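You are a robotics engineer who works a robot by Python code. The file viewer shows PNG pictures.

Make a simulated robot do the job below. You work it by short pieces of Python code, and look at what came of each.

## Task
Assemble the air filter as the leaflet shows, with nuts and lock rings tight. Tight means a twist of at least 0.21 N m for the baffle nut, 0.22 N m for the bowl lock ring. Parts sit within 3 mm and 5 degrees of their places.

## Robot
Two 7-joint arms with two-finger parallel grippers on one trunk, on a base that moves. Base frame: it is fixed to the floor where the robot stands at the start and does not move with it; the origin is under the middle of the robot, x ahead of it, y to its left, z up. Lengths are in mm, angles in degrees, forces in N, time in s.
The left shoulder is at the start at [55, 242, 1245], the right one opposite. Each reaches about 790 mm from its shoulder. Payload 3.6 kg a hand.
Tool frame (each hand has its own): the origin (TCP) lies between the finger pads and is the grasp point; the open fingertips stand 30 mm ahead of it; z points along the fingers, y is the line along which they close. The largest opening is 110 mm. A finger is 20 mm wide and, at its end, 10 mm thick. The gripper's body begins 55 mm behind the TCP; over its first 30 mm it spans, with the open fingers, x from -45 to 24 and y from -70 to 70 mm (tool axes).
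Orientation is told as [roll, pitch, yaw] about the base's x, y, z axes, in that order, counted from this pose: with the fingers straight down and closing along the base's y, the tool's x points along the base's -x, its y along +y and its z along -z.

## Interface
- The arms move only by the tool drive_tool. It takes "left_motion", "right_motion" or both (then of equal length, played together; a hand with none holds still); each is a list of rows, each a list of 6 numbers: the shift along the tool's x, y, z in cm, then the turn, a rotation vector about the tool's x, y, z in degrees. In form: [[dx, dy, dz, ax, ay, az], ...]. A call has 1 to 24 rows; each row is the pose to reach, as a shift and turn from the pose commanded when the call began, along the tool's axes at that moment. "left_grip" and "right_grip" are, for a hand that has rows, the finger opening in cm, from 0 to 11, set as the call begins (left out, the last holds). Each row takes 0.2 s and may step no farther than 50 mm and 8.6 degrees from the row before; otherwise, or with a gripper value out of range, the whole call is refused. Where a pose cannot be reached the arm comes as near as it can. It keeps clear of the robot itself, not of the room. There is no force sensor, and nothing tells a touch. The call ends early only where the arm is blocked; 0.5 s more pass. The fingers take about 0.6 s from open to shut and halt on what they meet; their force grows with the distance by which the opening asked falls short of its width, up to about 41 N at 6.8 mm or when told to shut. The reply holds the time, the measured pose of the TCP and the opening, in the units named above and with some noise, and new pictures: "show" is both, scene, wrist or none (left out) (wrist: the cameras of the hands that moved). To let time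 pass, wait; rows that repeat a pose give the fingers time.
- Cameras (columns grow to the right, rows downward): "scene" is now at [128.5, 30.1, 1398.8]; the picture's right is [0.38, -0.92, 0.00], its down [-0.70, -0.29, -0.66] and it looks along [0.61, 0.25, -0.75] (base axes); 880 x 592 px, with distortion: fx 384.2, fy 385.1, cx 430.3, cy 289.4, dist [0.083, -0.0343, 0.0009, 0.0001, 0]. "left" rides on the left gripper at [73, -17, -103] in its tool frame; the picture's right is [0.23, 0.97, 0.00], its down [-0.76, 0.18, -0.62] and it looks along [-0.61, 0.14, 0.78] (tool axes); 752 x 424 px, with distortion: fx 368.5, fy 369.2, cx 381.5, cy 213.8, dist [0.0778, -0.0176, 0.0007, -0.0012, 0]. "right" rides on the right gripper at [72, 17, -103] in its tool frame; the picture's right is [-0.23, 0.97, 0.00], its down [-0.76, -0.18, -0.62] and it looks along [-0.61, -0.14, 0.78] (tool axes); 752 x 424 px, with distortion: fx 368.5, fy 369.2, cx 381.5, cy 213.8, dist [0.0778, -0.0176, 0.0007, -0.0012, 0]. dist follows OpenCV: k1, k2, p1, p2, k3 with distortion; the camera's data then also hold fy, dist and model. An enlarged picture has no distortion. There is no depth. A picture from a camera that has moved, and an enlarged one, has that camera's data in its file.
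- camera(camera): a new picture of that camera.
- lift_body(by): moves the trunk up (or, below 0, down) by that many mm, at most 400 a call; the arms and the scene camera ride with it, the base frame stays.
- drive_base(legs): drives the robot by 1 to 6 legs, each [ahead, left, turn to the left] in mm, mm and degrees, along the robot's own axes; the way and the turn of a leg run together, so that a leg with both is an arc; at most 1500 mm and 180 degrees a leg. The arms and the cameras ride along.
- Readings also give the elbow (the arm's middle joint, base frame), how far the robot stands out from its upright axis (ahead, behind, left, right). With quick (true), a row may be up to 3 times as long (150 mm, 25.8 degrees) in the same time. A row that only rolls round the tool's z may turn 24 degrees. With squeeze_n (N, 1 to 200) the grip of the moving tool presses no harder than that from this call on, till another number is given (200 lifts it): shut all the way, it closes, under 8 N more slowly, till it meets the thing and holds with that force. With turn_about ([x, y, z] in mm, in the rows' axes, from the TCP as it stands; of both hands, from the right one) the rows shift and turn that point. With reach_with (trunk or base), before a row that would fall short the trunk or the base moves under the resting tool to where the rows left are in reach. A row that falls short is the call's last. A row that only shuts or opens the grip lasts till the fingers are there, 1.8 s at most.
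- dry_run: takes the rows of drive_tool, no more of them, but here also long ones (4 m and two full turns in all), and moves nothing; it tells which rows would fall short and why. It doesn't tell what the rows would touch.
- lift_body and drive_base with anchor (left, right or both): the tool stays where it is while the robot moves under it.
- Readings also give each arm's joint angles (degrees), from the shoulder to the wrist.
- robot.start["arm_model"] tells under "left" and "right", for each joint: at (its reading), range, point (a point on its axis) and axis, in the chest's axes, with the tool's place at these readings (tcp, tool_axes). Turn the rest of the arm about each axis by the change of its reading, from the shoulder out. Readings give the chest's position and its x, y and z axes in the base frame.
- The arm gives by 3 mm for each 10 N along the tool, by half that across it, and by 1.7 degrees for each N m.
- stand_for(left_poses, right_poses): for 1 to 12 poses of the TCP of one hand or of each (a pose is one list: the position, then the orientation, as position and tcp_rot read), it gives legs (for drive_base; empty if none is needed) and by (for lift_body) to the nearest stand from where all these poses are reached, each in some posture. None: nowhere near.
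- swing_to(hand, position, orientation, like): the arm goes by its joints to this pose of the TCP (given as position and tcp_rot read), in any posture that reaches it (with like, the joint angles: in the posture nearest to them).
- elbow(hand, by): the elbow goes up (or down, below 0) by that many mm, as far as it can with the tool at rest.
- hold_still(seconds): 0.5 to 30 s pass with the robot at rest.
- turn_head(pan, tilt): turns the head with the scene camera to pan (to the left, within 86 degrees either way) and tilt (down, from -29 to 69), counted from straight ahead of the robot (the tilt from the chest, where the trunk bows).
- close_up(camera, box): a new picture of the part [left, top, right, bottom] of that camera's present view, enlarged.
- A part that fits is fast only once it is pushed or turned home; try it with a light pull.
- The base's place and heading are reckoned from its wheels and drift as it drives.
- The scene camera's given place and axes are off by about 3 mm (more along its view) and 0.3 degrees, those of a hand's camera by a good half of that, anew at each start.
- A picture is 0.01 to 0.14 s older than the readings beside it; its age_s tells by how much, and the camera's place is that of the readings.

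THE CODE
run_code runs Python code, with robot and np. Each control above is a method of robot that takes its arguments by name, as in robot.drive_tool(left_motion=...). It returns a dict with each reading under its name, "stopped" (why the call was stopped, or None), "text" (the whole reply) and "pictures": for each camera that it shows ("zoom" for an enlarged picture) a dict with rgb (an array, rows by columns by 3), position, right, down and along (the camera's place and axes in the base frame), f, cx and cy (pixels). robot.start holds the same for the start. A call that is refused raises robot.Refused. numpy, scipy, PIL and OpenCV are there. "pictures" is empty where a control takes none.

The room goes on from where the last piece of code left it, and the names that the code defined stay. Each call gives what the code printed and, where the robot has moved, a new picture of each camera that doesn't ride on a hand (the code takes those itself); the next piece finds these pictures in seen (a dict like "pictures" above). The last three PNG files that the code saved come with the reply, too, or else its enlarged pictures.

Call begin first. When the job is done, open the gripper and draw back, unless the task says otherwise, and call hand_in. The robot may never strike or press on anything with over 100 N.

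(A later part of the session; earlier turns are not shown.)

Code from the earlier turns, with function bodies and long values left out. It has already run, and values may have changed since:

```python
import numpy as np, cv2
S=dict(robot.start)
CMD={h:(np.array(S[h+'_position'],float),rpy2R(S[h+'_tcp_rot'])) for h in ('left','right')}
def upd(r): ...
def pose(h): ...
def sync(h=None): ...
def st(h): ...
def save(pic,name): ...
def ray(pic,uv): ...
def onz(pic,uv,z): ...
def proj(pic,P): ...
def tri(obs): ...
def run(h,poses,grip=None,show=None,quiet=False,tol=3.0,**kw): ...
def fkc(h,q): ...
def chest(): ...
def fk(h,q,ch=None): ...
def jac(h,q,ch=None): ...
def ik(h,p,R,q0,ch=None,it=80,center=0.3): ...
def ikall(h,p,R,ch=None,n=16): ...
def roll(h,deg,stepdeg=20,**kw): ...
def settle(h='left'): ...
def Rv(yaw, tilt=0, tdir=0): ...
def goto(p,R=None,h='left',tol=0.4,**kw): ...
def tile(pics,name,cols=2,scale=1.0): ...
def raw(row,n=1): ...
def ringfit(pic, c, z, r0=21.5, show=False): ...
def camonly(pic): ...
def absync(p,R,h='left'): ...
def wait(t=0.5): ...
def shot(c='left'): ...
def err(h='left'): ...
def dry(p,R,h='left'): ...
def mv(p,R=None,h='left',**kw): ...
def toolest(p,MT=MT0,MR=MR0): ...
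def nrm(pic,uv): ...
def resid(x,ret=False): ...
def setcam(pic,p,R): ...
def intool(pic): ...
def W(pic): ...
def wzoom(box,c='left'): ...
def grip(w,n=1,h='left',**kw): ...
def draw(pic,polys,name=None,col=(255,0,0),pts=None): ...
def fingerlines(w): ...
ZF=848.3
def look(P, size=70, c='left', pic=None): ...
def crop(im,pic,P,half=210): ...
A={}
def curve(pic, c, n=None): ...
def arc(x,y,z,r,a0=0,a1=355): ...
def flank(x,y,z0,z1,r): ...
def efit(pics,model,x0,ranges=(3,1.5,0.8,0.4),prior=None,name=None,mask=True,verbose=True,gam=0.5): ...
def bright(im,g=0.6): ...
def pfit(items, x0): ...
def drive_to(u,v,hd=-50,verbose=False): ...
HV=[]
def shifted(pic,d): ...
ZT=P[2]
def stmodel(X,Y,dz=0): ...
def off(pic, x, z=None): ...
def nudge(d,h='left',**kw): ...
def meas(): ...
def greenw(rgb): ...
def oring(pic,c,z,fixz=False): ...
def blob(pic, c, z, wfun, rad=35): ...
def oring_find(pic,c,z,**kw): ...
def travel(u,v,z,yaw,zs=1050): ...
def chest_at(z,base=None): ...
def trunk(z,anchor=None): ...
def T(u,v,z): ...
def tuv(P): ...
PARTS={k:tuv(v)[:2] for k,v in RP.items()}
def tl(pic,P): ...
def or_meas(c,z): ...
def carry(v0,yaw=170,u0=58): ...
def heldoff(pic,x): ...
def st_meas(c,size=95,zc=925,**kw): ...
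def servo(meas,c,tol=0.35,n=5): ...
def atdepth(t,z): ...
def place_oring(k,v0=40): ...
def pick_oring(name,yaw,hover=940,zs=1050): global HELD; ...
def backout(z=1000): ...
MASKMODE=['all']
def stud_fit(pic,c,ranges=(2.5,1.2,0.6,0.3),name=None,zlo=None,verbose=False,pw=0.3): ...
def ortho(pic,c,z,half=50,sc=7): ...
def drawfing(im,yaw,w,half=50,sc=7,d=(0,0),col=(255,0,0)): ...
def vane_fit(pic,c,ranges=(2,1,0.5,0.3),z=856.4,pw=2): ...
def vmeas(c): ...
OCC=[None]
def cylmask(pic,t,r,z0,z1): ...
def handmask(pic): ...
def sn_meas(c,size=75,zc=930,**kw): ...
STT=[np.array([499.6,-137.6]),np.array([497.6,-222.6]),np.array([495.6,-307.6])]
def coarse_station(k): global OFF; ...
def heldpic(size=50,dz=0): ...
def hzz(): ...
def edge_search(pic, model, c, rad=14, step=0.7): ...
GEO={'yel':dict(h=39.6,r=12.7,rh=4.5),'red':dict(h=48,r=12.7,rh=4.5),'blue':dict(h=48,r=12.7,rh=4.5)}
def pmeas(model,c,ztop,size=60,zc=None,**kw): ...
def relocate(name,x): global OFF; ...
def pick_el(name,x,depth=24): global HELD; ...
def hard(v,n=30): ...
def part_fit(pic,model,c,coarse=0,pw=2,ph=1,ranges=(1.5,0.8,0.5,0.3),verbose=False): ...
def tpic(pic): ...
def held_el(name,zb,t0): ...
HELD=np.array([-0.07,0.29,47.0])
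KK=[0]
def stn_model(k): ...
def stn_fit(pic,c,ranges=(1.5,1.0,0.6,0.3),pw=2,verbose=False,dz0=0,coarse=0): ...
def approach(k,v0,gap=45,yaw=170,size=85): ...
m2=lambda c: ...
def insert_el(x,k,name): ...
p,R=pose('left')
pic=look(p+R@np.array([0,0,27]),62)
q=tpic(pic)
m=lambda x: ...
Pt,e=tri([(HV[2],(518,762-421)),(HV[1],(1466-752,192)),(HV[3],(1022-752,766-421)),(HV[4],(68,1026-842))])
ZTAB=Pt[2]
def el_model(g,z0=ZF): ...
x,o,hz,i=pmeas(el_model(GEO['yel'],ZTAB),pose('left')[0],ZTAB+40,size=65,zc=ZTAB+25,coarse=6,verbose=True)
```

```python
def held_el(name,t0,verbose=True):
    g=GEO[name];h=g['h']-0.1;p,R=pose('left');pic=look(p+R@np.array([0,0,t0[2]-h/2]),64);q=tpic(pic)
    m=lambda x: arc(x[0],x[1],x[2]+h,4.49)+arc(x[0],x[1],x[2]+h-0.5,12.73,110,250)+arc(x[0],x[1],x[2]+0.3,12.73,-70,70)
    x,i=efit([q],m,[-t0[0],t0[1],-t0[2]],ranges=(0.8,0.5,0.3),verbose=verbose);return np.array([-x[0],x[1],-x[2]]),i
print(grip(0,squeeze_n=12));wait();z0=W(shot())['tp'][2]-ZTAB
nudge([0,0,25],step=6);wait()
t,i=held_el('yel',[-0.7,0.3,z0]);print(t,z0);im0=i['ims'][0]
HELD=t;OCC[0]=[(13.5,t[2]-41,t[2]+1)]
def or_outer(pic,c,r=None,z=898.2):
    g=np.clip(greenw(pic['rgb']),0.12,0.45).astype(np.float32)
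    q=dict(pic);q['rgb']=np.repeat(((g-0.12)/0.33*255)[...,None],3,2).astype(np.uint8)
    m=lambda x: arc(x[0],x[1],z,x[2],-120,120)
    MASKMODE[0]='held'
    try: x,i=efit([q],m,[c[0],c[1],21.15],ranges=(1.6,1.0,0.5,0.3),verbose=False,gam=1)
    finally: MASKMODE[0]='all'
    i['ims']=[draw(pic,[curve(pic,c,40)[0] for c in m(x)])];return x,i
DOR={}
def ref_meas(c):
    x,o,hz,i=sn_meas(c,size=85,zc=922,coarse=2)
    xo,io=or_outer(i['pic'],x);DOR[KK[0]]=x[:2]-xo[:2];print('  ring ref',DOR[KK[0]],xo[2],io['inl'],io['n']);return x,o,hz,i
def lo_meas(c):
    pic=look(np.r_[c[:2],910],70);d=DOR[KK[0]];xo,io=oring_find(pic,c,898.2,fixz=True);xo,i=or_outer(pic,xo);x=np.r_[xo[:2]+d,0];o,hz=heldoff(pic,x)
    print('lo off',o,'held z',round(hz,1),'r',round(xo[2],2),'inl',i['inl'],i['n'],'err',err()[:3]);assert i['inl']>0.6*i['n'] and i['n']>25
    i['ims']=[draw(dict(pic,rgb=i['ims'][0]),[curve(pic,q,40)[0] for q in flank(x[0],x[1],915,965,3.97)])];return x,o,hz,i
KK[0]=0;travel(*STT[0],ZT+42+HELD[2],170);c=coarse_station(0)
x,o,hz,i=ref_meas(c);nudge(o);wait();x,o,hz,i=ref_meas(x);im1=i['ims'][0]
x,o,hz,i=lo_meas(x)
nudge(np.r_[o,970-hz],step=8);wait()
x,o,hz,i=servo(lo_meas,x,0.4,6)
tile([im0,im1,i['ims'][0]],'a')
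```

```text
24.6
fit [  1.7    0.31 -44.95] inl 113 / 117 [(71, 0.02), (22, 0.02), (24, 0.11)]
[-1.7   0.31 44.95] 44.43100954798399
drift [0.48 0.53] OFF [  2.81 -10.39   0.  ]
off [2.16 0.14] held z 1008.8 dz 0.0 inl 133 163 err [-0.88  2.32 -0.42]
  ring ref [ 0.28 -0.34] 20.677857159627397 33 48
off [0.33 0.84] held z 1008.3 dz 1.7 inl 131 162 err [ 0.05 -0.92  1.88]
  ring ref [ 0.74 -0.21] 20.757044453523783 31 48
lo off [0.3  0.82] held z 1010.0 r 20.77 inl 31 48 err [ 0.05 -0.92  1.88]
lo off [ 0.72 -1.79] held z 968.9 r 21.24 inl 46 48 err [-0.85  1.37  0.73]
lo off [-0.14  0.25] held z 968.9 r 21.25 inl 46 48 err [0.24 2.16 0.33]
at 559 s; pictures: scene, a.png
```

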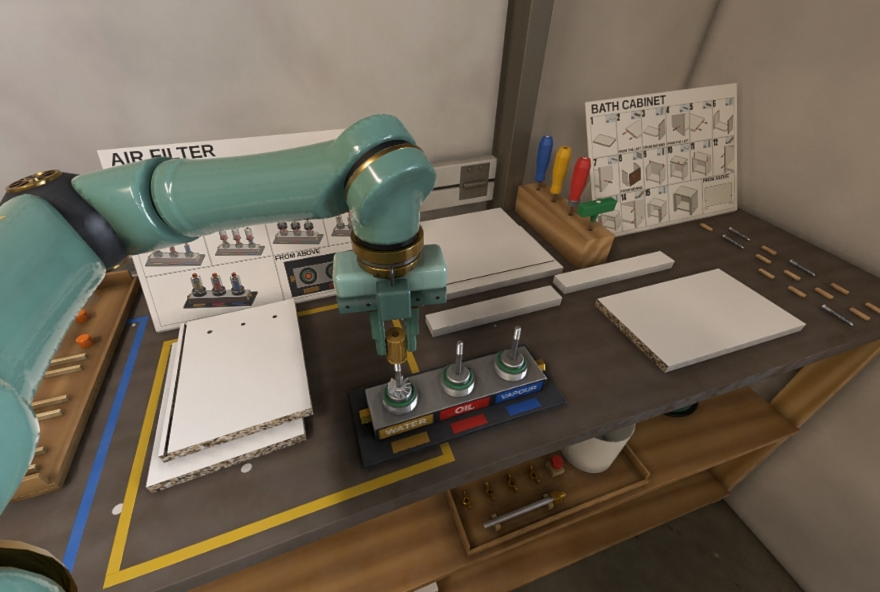

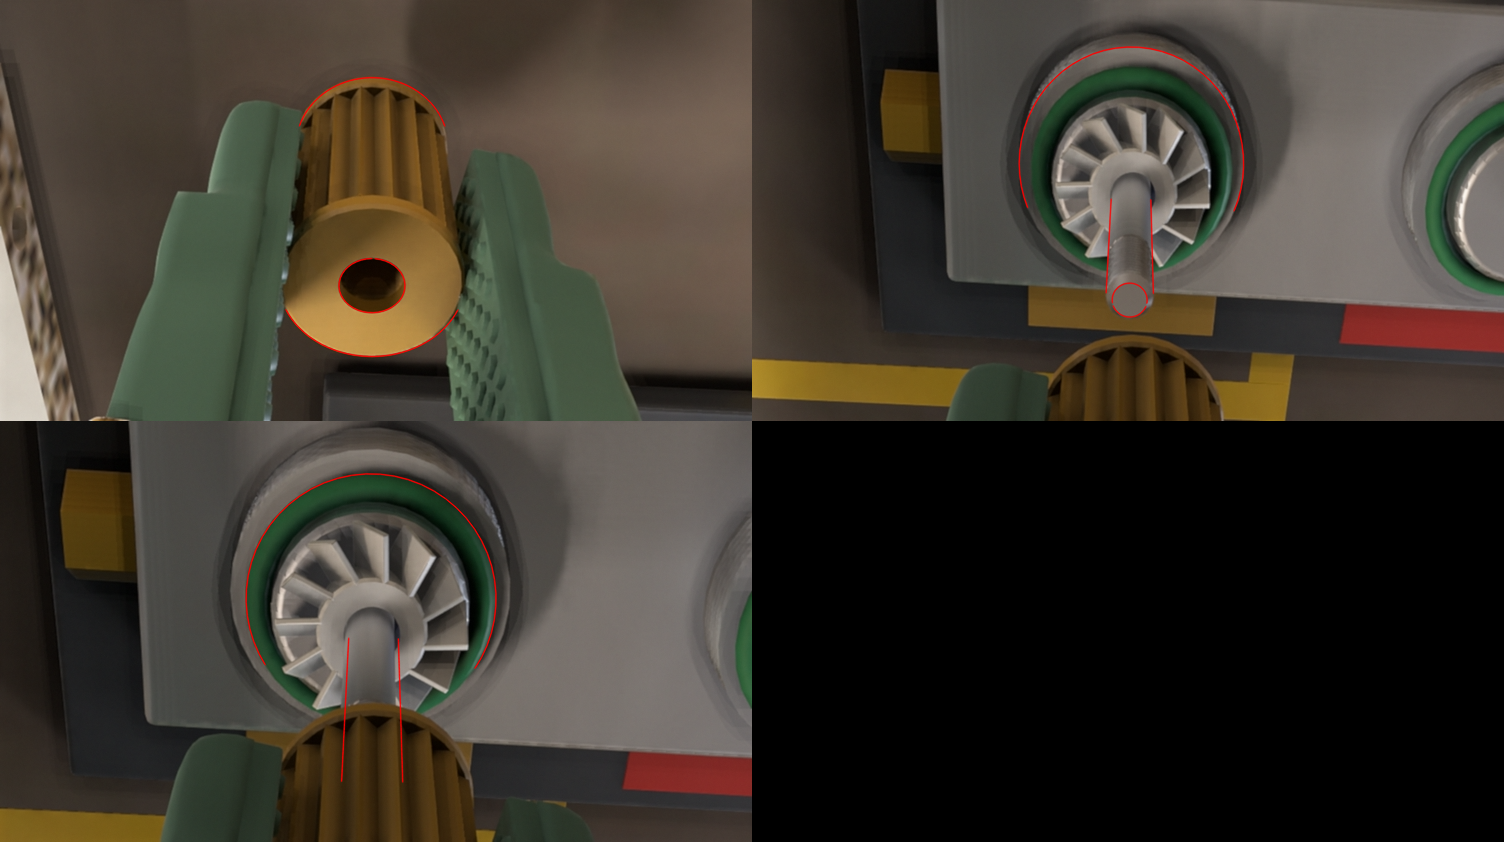

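```python
def lo_meas(c):
    pic=look(np.r_[c[:2],912],70);d=DOR[KK[0]];xo,io=oring_find(pic,c,898.2,fixz=True);xo,i0=or_outer(pic,xo);x0=np.r_[xo[:2]+d,0]
    x,i=stn_fit(pic,x0,ranges=(0.6,0.4,0.3));dd=x[:2]-x0[:2]
    if np.linalg.norm(dd)>1: x=x0
    o,hz=heldoff(pic,x)
    print('lo off',o,'held z',round(hz,1),'refine',dd,'r',round(xo[2],2),'inl',i0['inl'],i0['n'],i['inl'],i['n'],'err',err()[:3]);assert i0['inl']>0.5*i0['n'] and i0['n']>25
    return x,o,hz,i
def zerr(): 
    return W(shot())['tp'][2]-CMD['left'][0][2]
def enter(x,ztop=ZT,depth=5,meas=None):
    meas=meas or lo_meas
    for attempt in range(4):
        x,o,hz,i=servo(meas,x,0.4,6);b=zerr()
        nudge([0,0,ztop-1.0-hz],step=1.5);wait();e1=zerr()
        nudge([0,0,-2.5],step=1.3);wait();e2=zerr();x,o,hz,i=meas(x);print('zerr',round(b,1),round(e1,1),round(e2,1))
        if hz<ztop-2.0: return x,o,hz,i
        nudge([0,0,7],step=3);wait()
    raise RuntimeError('did not enter')
DOR[0]=np.array([0.3,-0.3])
x,o,hz,i=enter(x);save(i['ims'][0],'a')
```

```text
lo off [-0.63  0.74] held z 968.9 refine [-0.04  0.57] r 21.25 inl 47 48 52 68 err [0.24 2.16 0.33]
lo off [-0.62  0.73] held z 968.9 refine [-0.03  0.55] r 21.25 inl 46 48 48 69 err [0.74 1.57 0.33]
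lo off [ 1.03 -0.03] held z 969.0 refine [-0.08  0.58] r 21.21 inl 47 48 54 71 err [-1.16  0.29 -0.07]
lo off [-0.62  0.16] held z 969.2 refine [-0.01  0.6 ] r 21.29 inl 48 48 52 68 err [-1.19  0.22  1.23]
lo off [0.42 0.59] held z 968.0 refine [-0.2   0.49] r 21.11 inl 46 48 52 68 err [ 0.1   0.79 -0.37]
lo off [-0.3  -0.34] held z 968.9 refine [-0.03  0.58] r 21.26 inl 48 48 46 68 err [-0.84  0.11 -0.17]
lo off [-0.44 -0.52] held z 962.2 refine [-0.13  0.53] r 21.18 inl 46 48 46 59 err [-0.74  0.61  0.08]
zerr 0.4 -0.5 -0.4
at 566 s; pictures: scene, a.png
```

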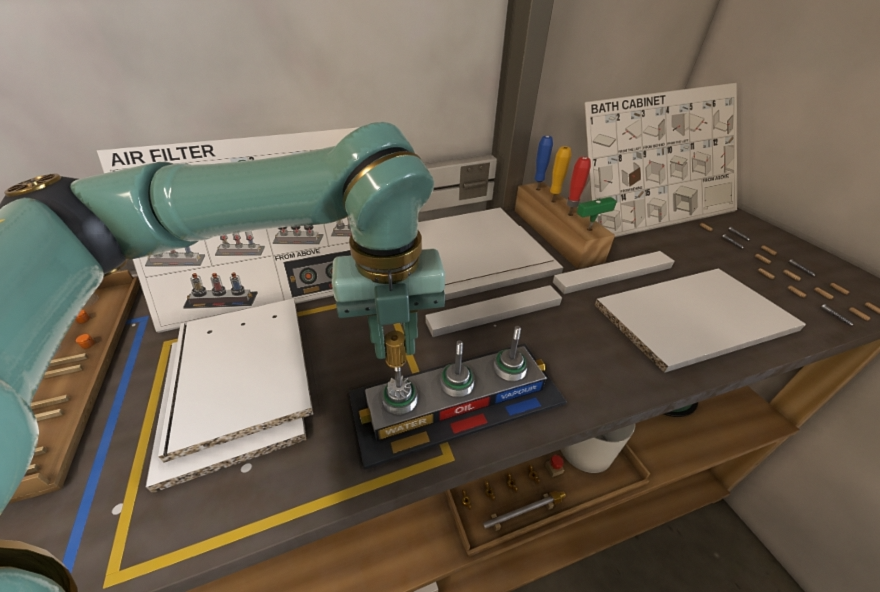

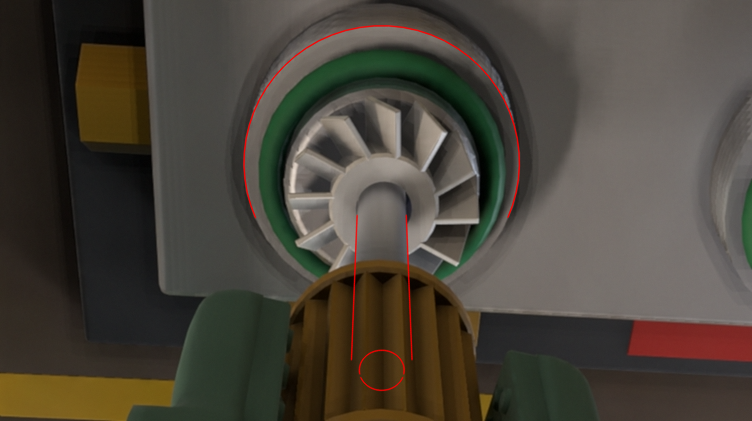

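```python
def lower(zgoal,step=6,lim=2.5,row=2):
    # guarded descent of the held point to zgoal (commanded)
    while True:
        p,R=CMD['left'];z=(p+R@HELD)[2];d=min(step,z-zgoal)
        if d<0.05: return True
        nudge([0,0,-d],step=row);wait();e=zerr()
        if e>lim: print('resistance',round(e,1),'at',round(z-d+e,1));return False
DOR[0]=np.array([0.25,0.25])
ok=lower(912.3);print(ok,zerr(),hzz(),err())
t,i=held_el('yel',HELD) if False else (None,None)
pic=heldpic(75,20);save(pic,'a')
```

```text
True -0.007774829207619405 911.6534327910776 [ 0.56  0.01 -0.65 -0.02  0.1  -0.04]
at 579 s; pictures: scene, a.png
```

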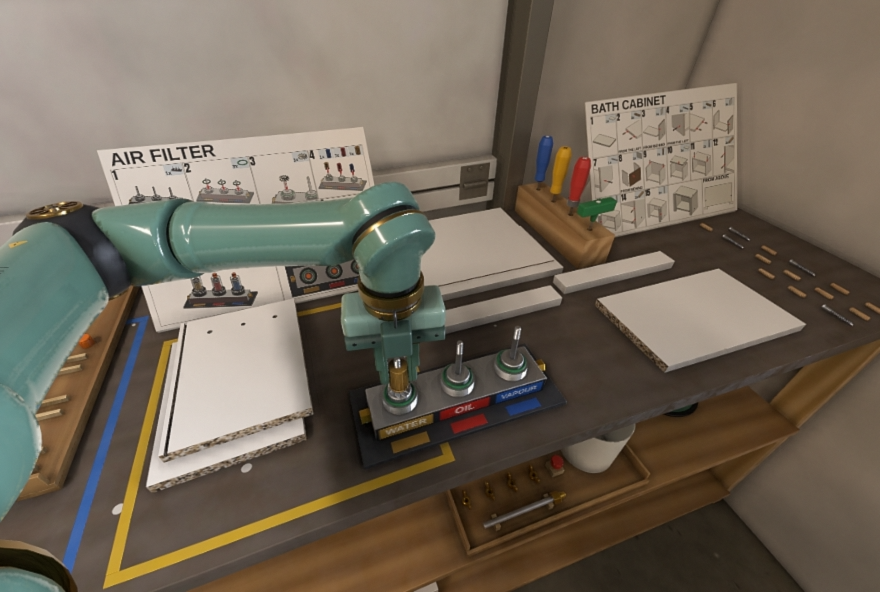

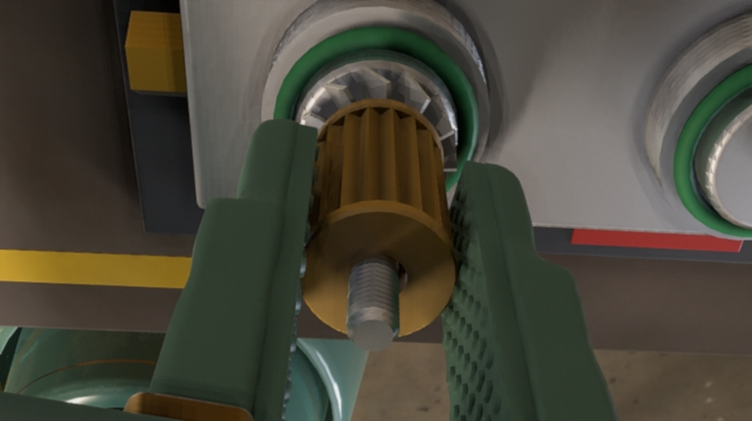

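```python
def release_el(x,name):
    nudge([0,0,-2],step=1);wait();print('press',zerr(),hzz());nudge([0,0,1.5]);
    grip(40,squeeze_n=200);wait();nudge([0,0,55],step=12);wait()
    pic=look(np.r_[x[:2],945],55)
    m=lambda x: arc(x[0],x[1],ZT+x[2],2.9)+flank(x[0],x[1],956+x[2],ZT-2.5+x[2],3.97)+arc(x[3],x[4],x[5]+x[2]-0.5,12.73,95,150)+arc(x[3],x[4],x[5]+x[2]-0.5,12.73,210,265)+arc(x[3],x[4],x[5]+x[2],4.49,-70,70)
    xx,i=efit([pic],m,[x[0],x[1],0,x[0],x[1],952.7],ranges=(1.5,1,0.5,0.3),prior=lambda x:hard([x[2]*4,(x[3]-x[0])*4,(x[4]-x[1])*4],400));save(i['ims'][0],'a')
release_el(x,'yel')
nudge([0,0,50],step=25);assert mv(T(580,-100,1070));wait()
z=look(T(*STT[0],930),80,'scene');save(z,'b')
```

```text
press 1.857598429586801 911.5566056729496
fit [519.88  27.17   0.08 519.98  27.19 951.33] inl 143 / 146 [(68, 0.03), (14, 0.01), (14, 0.03), (11, 0.04), (11, 0.03), (28, 0.02)]
at 586 s; pictures: scene, a.png, b.png
```

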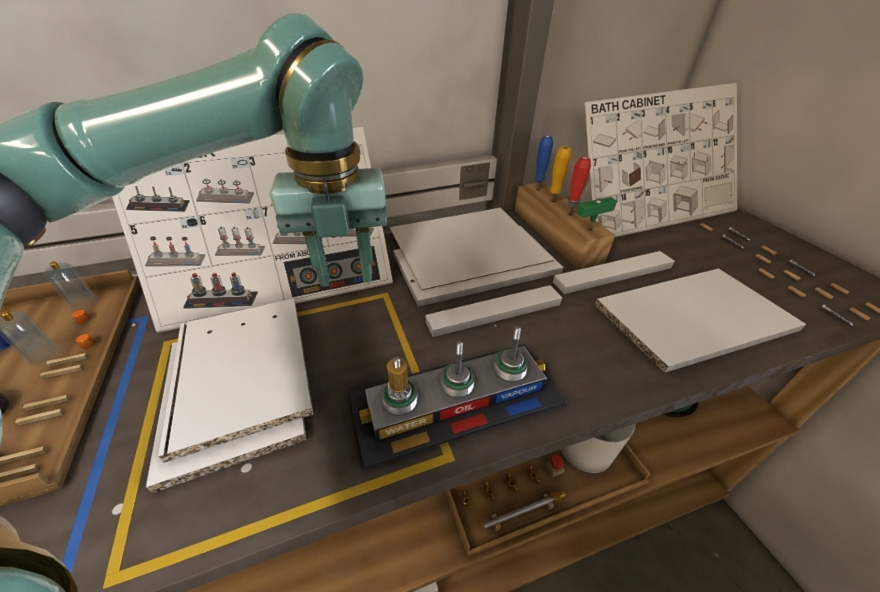

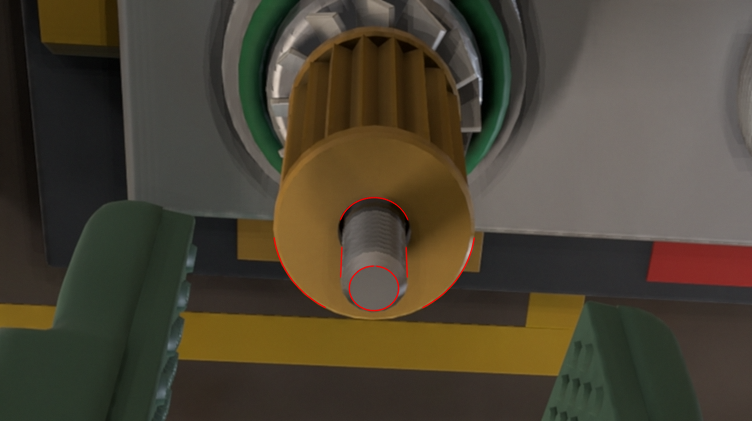

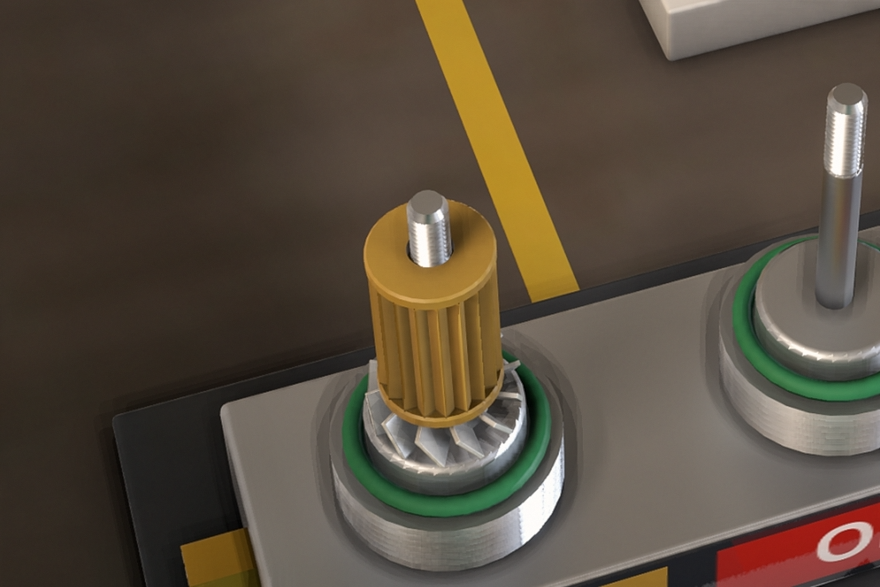

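```python
def go_far(name,v0,hover,yaw=90,w=38,ch=1070):
    carry(v0,yaw=120,u0=72)
    u,v=PARTS[name]
    assert mv(T(790,v-40,1020),Rv(yaw))
    trunk(ch,'left');upd(robot.elbow(hand='left',by=40));sync()
    travel(u,v,hover,yaw,zs=max(1000,hover));grip(w,squeeze_n=200);st('left')
go_far('red',490,975)
g=GEO['red'];HELD=np.array([0,0,30.])
x,o,hz,i=pmeas(el_model(g),T(*PARTS['red'],0),ZF+g['h'],size=85,coarse=18,verbose=True);relocate('red',x);save(i['ims'][0],'a')
```

```text
base [ 82.33 479.04   0.  ] -49.5 [559.0, 292.0, 569.0, 568.0]
left [684.7 808.7 974.9] [  0.1   0.1 109.5] w 37.6 q [ 134.7   66.5 -119.1   40.3 -121.9  120.  -109.8] t 601.0
fit [676.9  809.08  -0.02  -0.1 ] inl 88 / 99 [(71, 0.08), (28, 0.05)]
top in tool [-2.24  7.22 78.81] dz,dh [-0.02 -0.1 ] off [-7.6  -0.37] inl 88 99 tcpz 975.0
drift [-7.54  0.82]
at 601 s; pictures: scene, a.png
```

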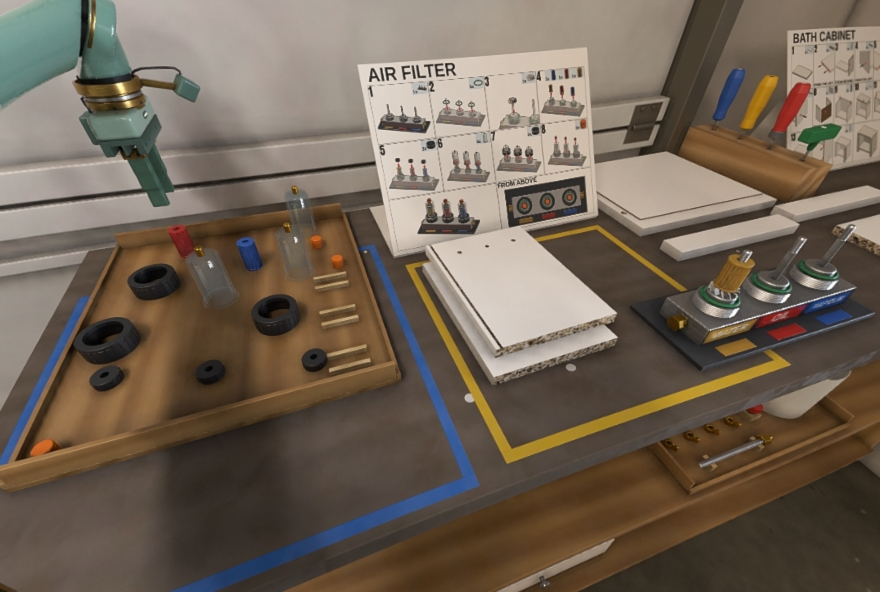

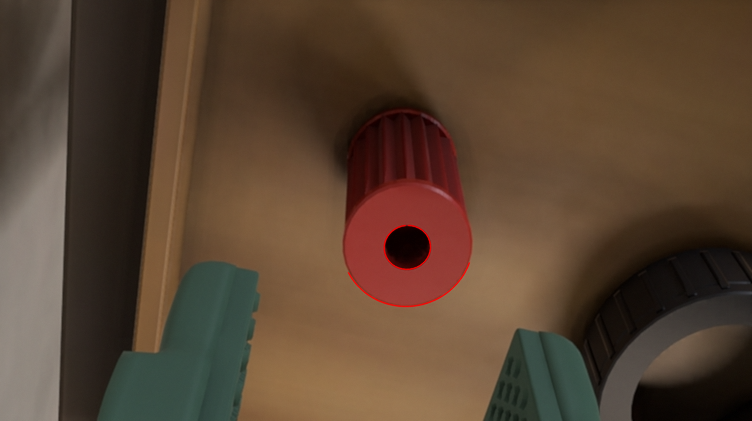

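```python
def pick_el(name,x,depth=24):
    global HELD
    g=GEO[name];zt=ZF+g['h'];HELD=np.array([0,0,30.]);mdl=el_model(g)
    meas=lambda c:pmeas(mdl,c,zt,size=65,zc=zt-15,ph=3,ranges=(1.5,1,0.5,0.3),coarse=4)
    x,o,hz,i=meas(x);nudge(o);nudge([0,0,zt+6-hz],step=10);wait()
    x,o,hz,i=meas(x);nudge(o);nudge([0,0,zt-depth-hz],step=6);wait()
    x,o,hz,i=servo(meas,x,0.8,3);im1=i['ims'][0]
    print('w',grip(0,squeeze_n=12));wait()
    x,o,hz,i=meas(x);t=i['t'];t0=t+[0,0,g['h']]
    nudge([0,0,25],step=6);wait()
    t,i=held_el(name,t0);print('held',t,'expected',t0,S['left_gripper_width']);HELD=t
    OCC[0]=[(13.5,t[2]-g['h']-1,t[2]+1)]
    tile([im1,i['ims'][0]],'a')
pick_el('red',x)
```

```text
top in tool [-2.25  7.27 78.73] dz,dh [-0.03 -0.01] off [-7.65 -0.38] inl 98 99 tcpz 975.0
top in tool [-3.16 -0.62 36.64] dz,dh [-0.03 -0.01] off [-0.47  3.17] inl 98 99 tcpz 932.9
top in tool [1.42 0.58 6.5 ] dz,dh [-0.03 -0.01] off [-0.06 -1.49] inl 98 99 tcpz 902.8
top in tool [ 0.86 -0.87  5.88] dz,dh [-0.03 -0.01] off [ 1.13 -0.46] inl 87 99 tcpz 902.1
top in tool [ 0.62 -0.23  4.88] dz,dh [-0.04 -0.02] off [ 0.44 -0.47] inl 74 99 tcpz 901.1
w 23.8
top in tool [0.79 0.09 5.28] dz,dh [-0.03 -0.01] off [ 0.22 -0.74] inl 71 91 tcpz 901.5
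fit [  0.28   0.35 -54.77] inl 114 / 119 [(71, 0.02), (20, 0.06), (28, 0.05)]
held [-0.28  0.35 54.77] expected [ 0.79  0.09 53.28] 23.8
at 612 s; pictures: scene, a.png
```

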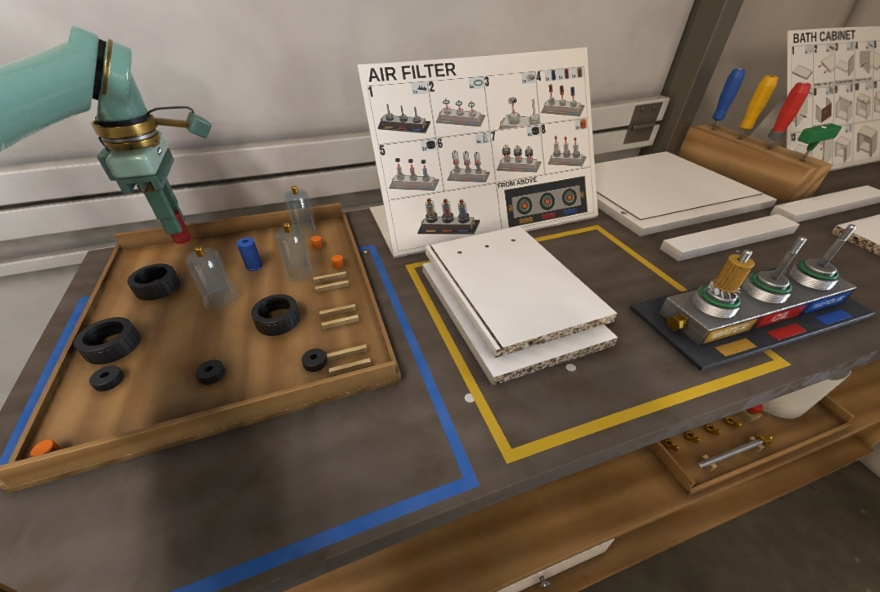

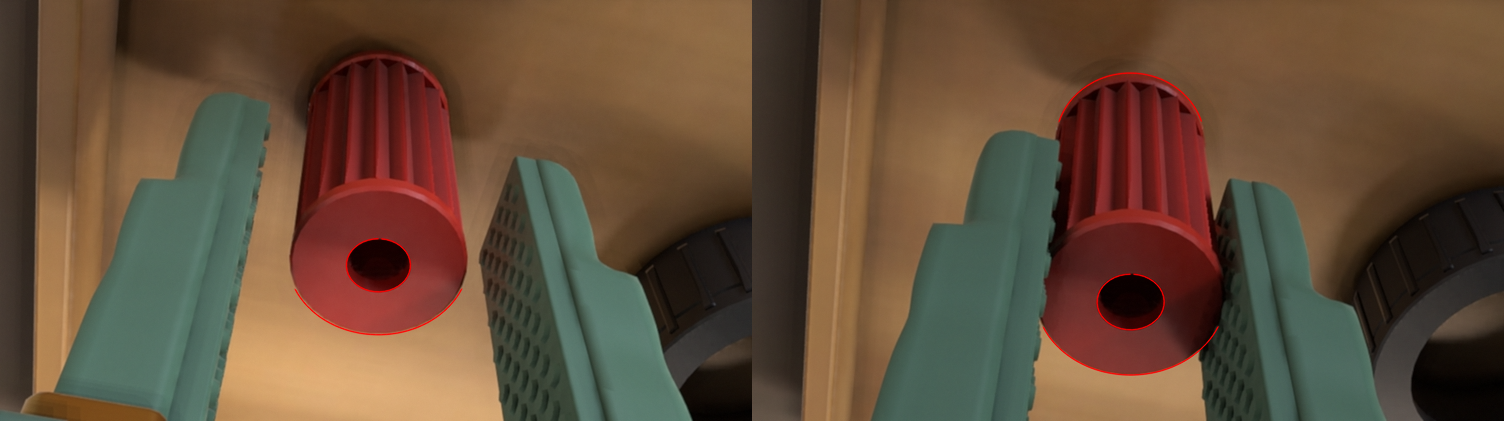

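```python
HELD=atdepth(HELD,54.2);print(HELD)
def backout(z=1000):
    p=CMD['left'][0];assert mv(np.r_[p[:2],z],step=20)
    t=tuv(p);assert mv(T(740,t[1]-40,z+10),Rv(120))
    trunk(1180)
def ref_meas(c):
    x,o,hz,i=sn_meas(c,size=85,zc=922,coarse=2)
    xo,io=or_outer(i['pic'],x);DOR[KK[0]]=x[:2]-xo[:2];print('  ring ref',DOR[KK[0]],round(xo[2],2),io['inl'],io['n']);return x,o,hz,i
def to_stud(k,v0):
    KK[0]=k;carry(v0);travel(*STT[k],ZT+42+HELD[2],170,zs=1070);c=coarse_station(k)
    x,o,hz,i=ref_meas(c);nudge(o);wait();x,o,hz,i=ref_meas(x);im1=i['ims'][0]
    nudge(np.r_[o,970-hz],step=8);wait()
    x,o,hz,i=lo_meas(x);tile([im1,i['ims'][0]],'a');return x
backout(1015)
x=to_stud(1,10)
```

```text
[-0.01  0.28 54.2 ]
base [58.38 19.81  0.  ] -49.2 [503.0, 317.0, 567.0, 570.0]
drift [0.29 1.79] OFF [ 3.1 -8.6  0. ]
off [1.   0.99] held z 1008.1 dz 0.7 inl 189 218 err [-0.5   0.47  0.13]
  ring ref [ 0.26 -0.5 ] 20.59 32 48
off [0.59 0.23] held z 1008.6 dz 1.7 inl 184 210 err [-0.2  -0.12  1.13]
  ring ref [ 0.5  -0.38] 20.67 30 48
lo off [-0.76  1.85] held z 970.5 refine [-0.36 -0.12] r 20.61 inl 26 48 108 123 err [-0.89 -1.76  1.51]
at 629 s; pictures: scene, a.png
```

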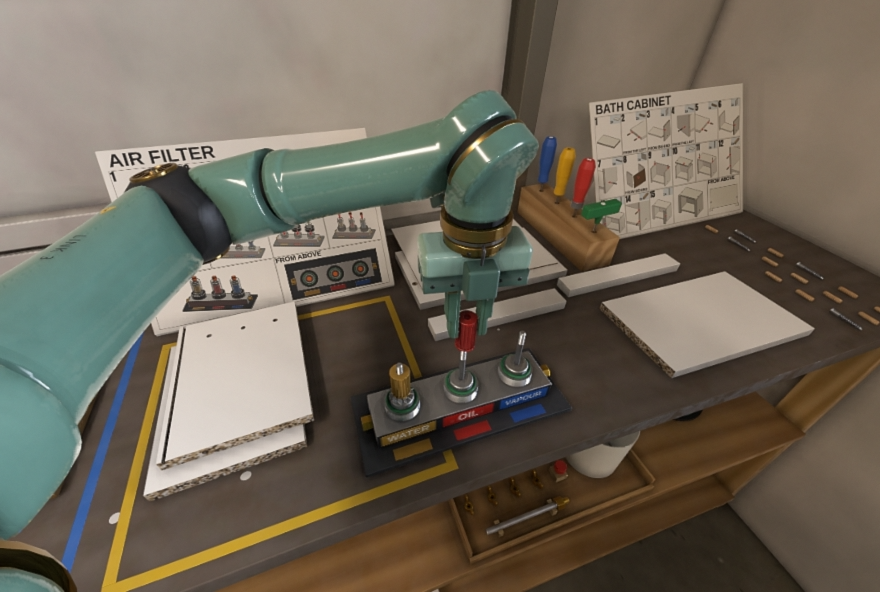

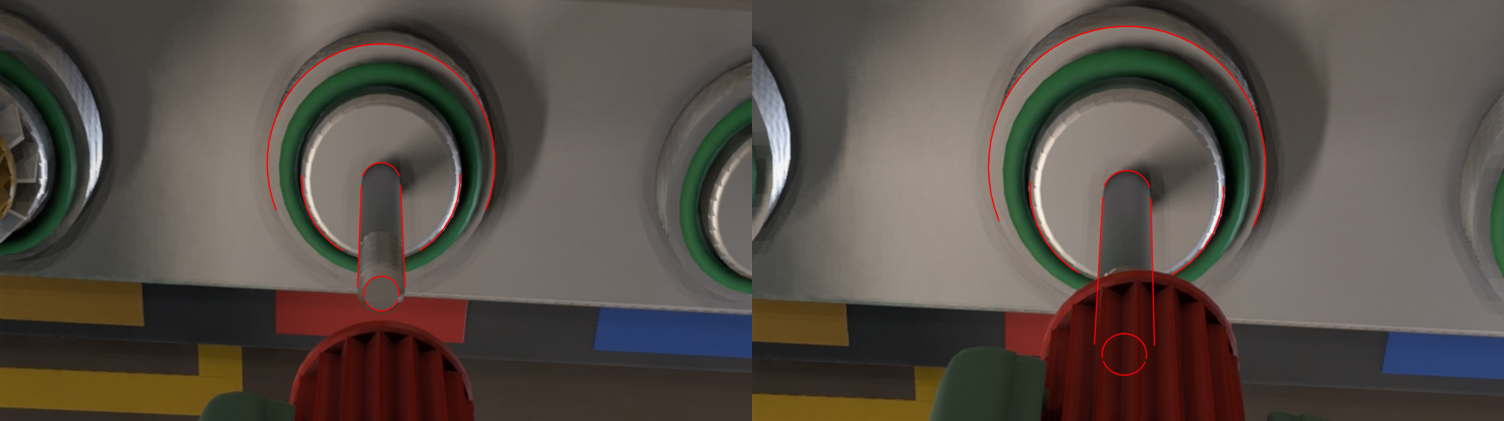

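```python
def lo_meas(c):
    pic=look(np.r_[c[:2],912],70);d=DOR[KK[0]];xo,io=oring_find(pic,c,898.2,fixz=True);xo,i0=or_outer(pic,xo);x0=np.r_[xo[:2]+d,0]
    x,i=stn_fit(pic,x0,ranges=(0.8,0.5,0.3));dd=x[:2]-x0[:2]
    o,hz=heldoff(pic,x)
    print('lo off',o,'held z',round(hz,1),'refine',dd,'inl',i['inl'],i['n'],'err',err()[:3]);assert i['inl']>0.65*i['n'] and np.linalg.norm(dd)<1.3
    return x,o,hz,i
x,o,hz,i=enter(x)
ok=lower(904.3);print(ok,zerr(),hzz(),err())
if ok:
    release_el(x,'red')
else: save(heldpic(75,20),'a')
```

```text
lo off [-0.74  1.85] held z 970.5 refine [-0.35  0.46] inl 108 124 err [-0.89 -1.76  1.51]
lo off [-0.77 -0.78] held z 970.9 refine [-0.3   0.04] inl 101 118 err [ 1.35 -0.71  0.71]
lo off [ 0.82 -0.42] held z 970.2 refine [-0.36  0.01] inl 105 124 err [-0.08  0.37  0.51]
lo off [ 0.41 -0.08] held z 970.6 refine [-0.33  0.01] inl 106 124 err [-0.34  0.4   1.01]
lo off [-0.06  0.24] held z 970.6 refine [-0.01 -0.04] inl 108 122 err [ 0.74 -0.23  0.21]
lo off [0.1  0.05] held z 961.6 refine [-0.3   0.47] inl 94 110 err [ 0.14  0.07 -0.36]
zerr 0.7 0.1 -0.7
True 0.24576524184760729 904.8002894068221 [-1.46 -0.03  0.5   0.03 -0.2  -0.04]
press 2.014685890694068 904.6008653598977
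fit [547.37 -51.73   0.09 547.51 -51.82 951.27] inl 133 / 142 [(64, 0.06), (14, 0.01), (14, 0.02), (11, 0.04), (11, 0.04), (28, 0.04)]
at 654 s; pictures: scene, a.png
```

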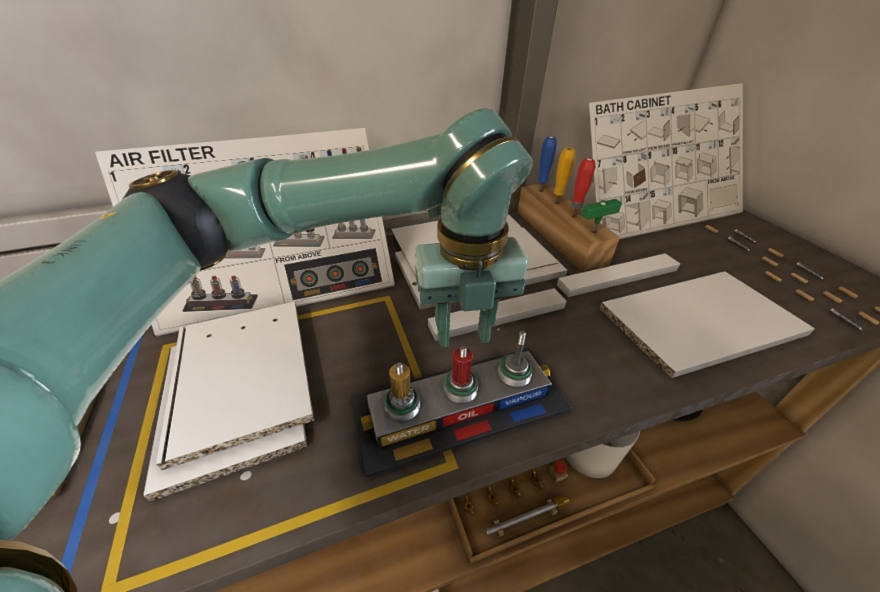

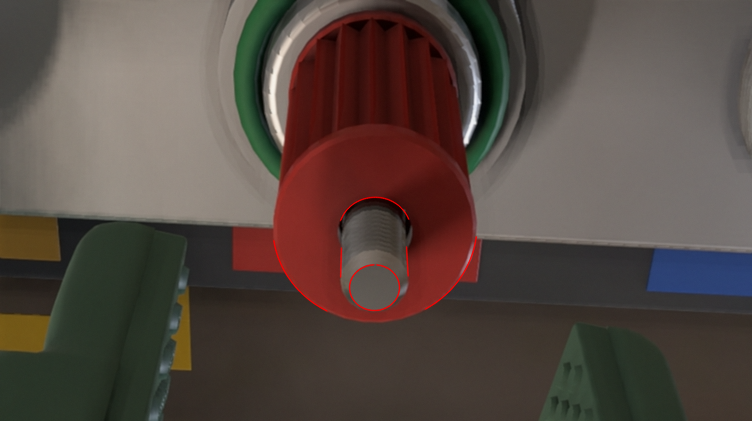

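```python
def go_far(name,v0,hover,yaw=90,w=38,ch=1070,u0=62):
    carry(v0,yaw=120,u0=u0)
    u,v=PARTS[name]
    assert mv(T(min(790,u),v-40,1020),Rv(yaw))
    trunk(ch,'left');upd(robot.elbow(hand='left',by=40));sync()
    travel(u,v,hover,yaw,zs=max(1000,hover));grip(w,squeeze_n=200);st('left')
go_far('blue',470,985,ch=1110)
g=GEO['blue'];HELD=np.array([0,0,30.])
x,o,hz,i=pmeas(el_model(g),T(*PARTS['blue'],0),ZF+g['h'],size=85,coarse=18,verbose=True);relocate('blue',x);save(i['ims'][0],'b')
assert i['inl']>0.75*i['n']
pick_el('blue',x)
```

```text
base [ 62.58 466.11   0.  ] -49.3 [558.0, 291.0, 565.0, 569.0]
left [647.8 691.6 984.4] [  0.1   0.1 109.6] w 37.9 q [ 132.6   65.3 -122.9   62.4 -112.4  110.2  -82.7] t 668.0
fit [640.98 692.32  -0.02  -0.09] inl 97 / 99 [(71, 0.05), (28, 0.07)]
top in tool [-3.82  6.02 89.15] dz,dh [-0.02 -0.09] off [-6.99  1.45] inl 97 99 tcpz 985.3
drift [-6.5   2.52]
top in tool [-3.79  6.01 89.06] dz,dh [-0.02 -0.01] off [-6.97  1.43] inl 98 99 tcpz 985.3
top in tool [ 0.06  0.14 34.52] dz,dh [-0.03 -0.01] off [-0.11 -0.11] inl 92 99 tcpz 930.8
top in tool [ 0.56 -0.07  7.41] dz,dh [-0.03 -0.01] off [ 0.27 -0.45] inl 98 99 tcpz 903.7
w 24.1
top in tool [1.26 0.16 7.17] dz,dh [-0.03 -0.01] off [ 0.29 -1.25] inl 70 91 tcpz 903.4
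fit [ -0.51   0.35 -56.23] inl 117 / 119 [(71, 0.03), (20, 0.08), (28, 0.03)]
held [ 0.51  0.35 56.23] expected [ 1.26  0.16 55.17] 24.1
at 677 s; pictures: scene, b.png, a.png
```

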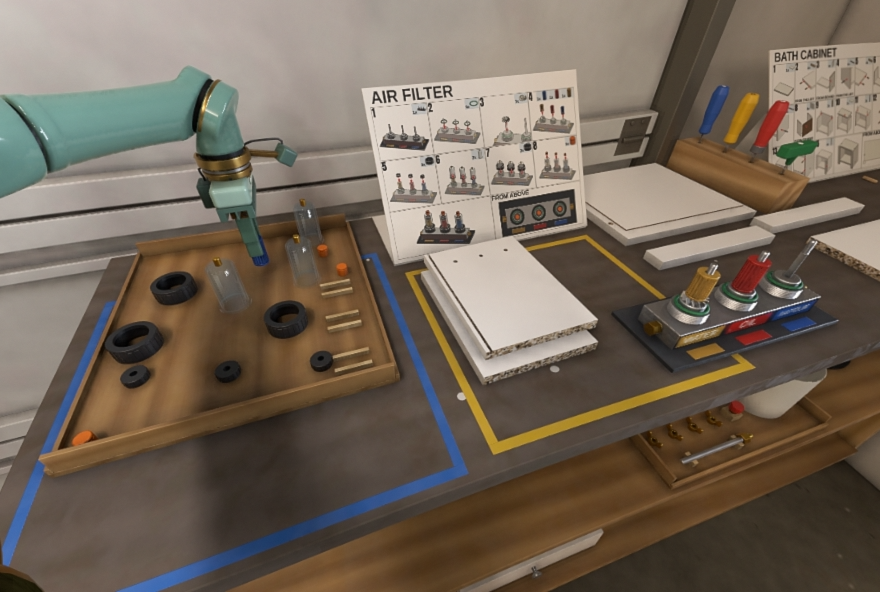

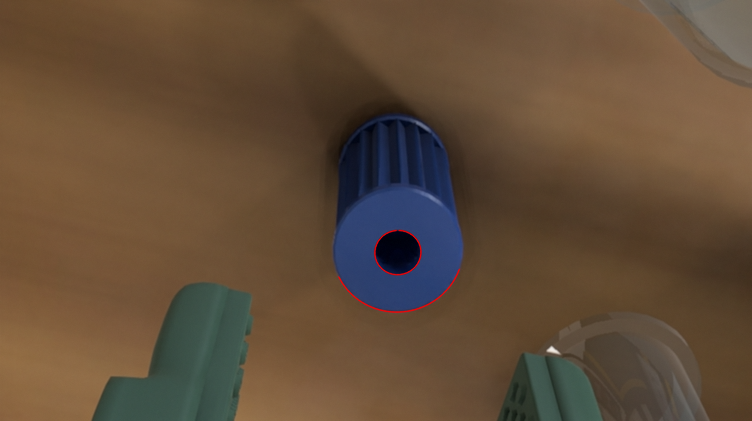

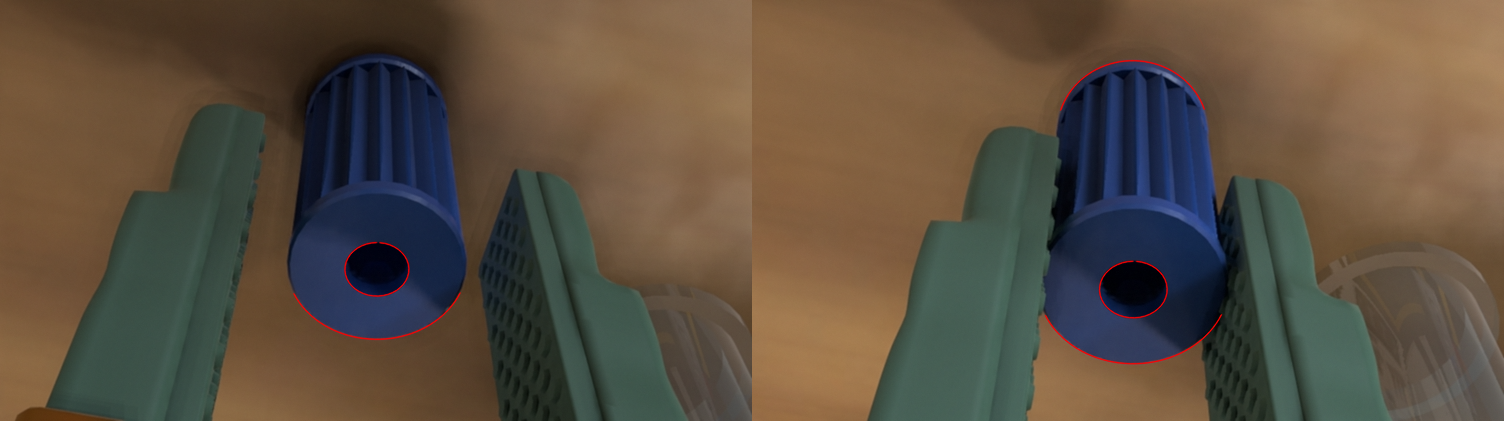

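```python
HELD=atdepth(HELD,55.8);print(HELD)
backout(1020)
x=to_stud(2,-40)
x,o,hz,i=enter(x)
ok=lower(904.3);print(ok,zerr(),hzz(),err())
if ok:
    release_el(x,'blue')
    nudge([0,0,50],step=25);assert mv(T(590,-150,1070));wait()
    z=look(T(*STT[1],920),160,'scene');save(z,'b')
else: save(heldpic(75,20),'a')
```

```text
[ 0.71  0.3  55.8 ]
base [ 53.54 -54.23   0.  ] -48.6 [520.0, 294.0, 567.0, 570.0]
drift [ 3.34 -1.73] OFF [  6.45 -10.33   0.  ]
off [ 2.45 -2.56] held z 1008.1 dz 0.0 inl 184 221 err [ 0.57  0.45 -0.07]
  ring ref [-0.16 -0.68] 20.61 32 48
off [0.   0.87] held z 1007.3 dz 1.1 inl 166 200 err [ 0.82 -0.69  0.13]
  ring ref [ 0.05 -0.57] 20.65 33 48
lo off [-0.01 -1.48] held z 971.2 refine [0.02 0.04] inl 100 120 err [-1.88  0.84 -0.33]
lo off [-0.01 -1.49] held z 971.2 refine [0.01 0.04] inl 100 120 err [-1.88  0.84 -0.33]
lo off [-0.48 -0.13] held z 971.3 refine [-0.12 -0.03] inl 99 118 err [ 0.83  0.53 -0.23]
lo off [0.23 0.27] held z 971.2 refine [0.02 0.04] inl 103 122 err [-1.28  0.13 -0.03]
lo off [1.04 0.94] held z 963.1 refine [-0.03  0.62] inl 97 115 err [ 0.22  0.53 -0.24]
zerr 0.0 -0.2 0.2
True 0.5985602404113024 905.2984157799291 [-0.68 -0.87  1.    0.08  0.12 -0.14]
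press 2.213418838413304 904.9000000000001
fit [ 576.33 -134.38    0.04  576.37 -134.53  952.3 ] inl 143 / 149 [(71, 0.06), (14, 0.02), (14, 0.02), (11, 0.02), (11, 0.04), (28, 0.02)]
at 720 s; pictures: scene, a.png, b.png
```

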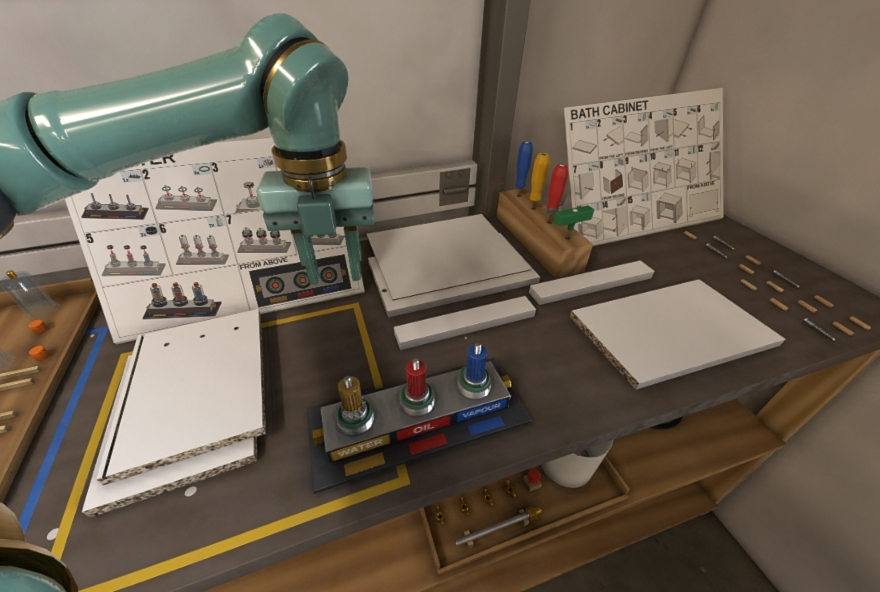

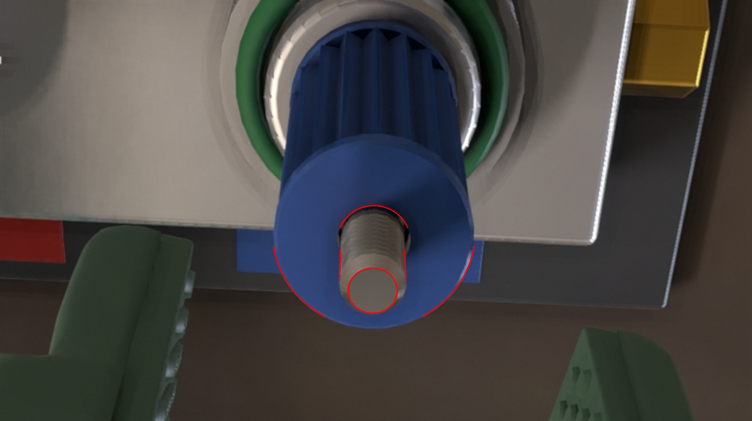

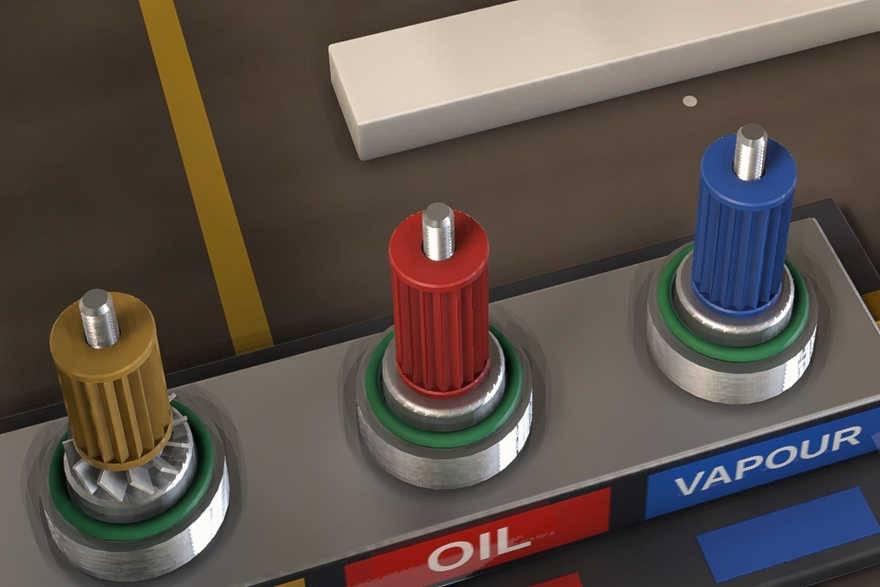

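```python
p=A['nut2'];m=lambda x: arc(x[0],x[1],860.3,x[2])+arc(x[0],x[1],860.3,x[3],-90,90)+arc(x[0],x[1],859.8,x[4],110,250)+arc(x[0],x[1],848.6,x[5],-70,70)
xx,i=efit([p],m,[423.4,670.8,4.3,13.5,13.95,13.95],ranges=(0.5,0.3,0.2));im0=bright(i['ims'][0])
NR=xx[2:]
def nut_model(z0=ZF): return lambda X,Y,dz=0,dh=0: arc(X,Y,z0+12+dz+dh,NR[0])+arc(X,Y,z0+11.5+dz+dh,NR[2],110,250)+arc(X,Y,z0+0.3+dz,NR[3],-70,70)
carry(640)
HELD=np.array([0,0,30.]);u,v=PARTS['nut2']
travel(u,v,940,200);grip(40,squeeze_n=200)
x,o,hz,i=pmeas(nut_model(),T(u,v,0),ZF+12,size=70,coarse=16,verbose=True);relocate('nut2',x);tile([im0,bright(i['ims'][0])],'a')
```

```text
fit [423.5  670.79   4.3   13.63  14.09  14.07] inl 148 / 163 [(71, 0.01), (36, 0.02), (28, 0.05), (28, 0.04)]
base [ 56.38 643.74   0.  ] -48.8 [535.0, 280.0, 562.0, 570.0]
fit [421.62 659.81  -0.01  -0.1 ] inl 106 / 126 [(71, 0.05), (27, 0.07), (28, 0.12)]
top in tool [-7.29 -7.58 78.84] dz,dh [-0.01 -0.1 ] off [-10.31   1.34] inl 106 126 tcpz 939.1
drift [-8.22 -0.66]
at 730 s; pictures: scene, a.png
```

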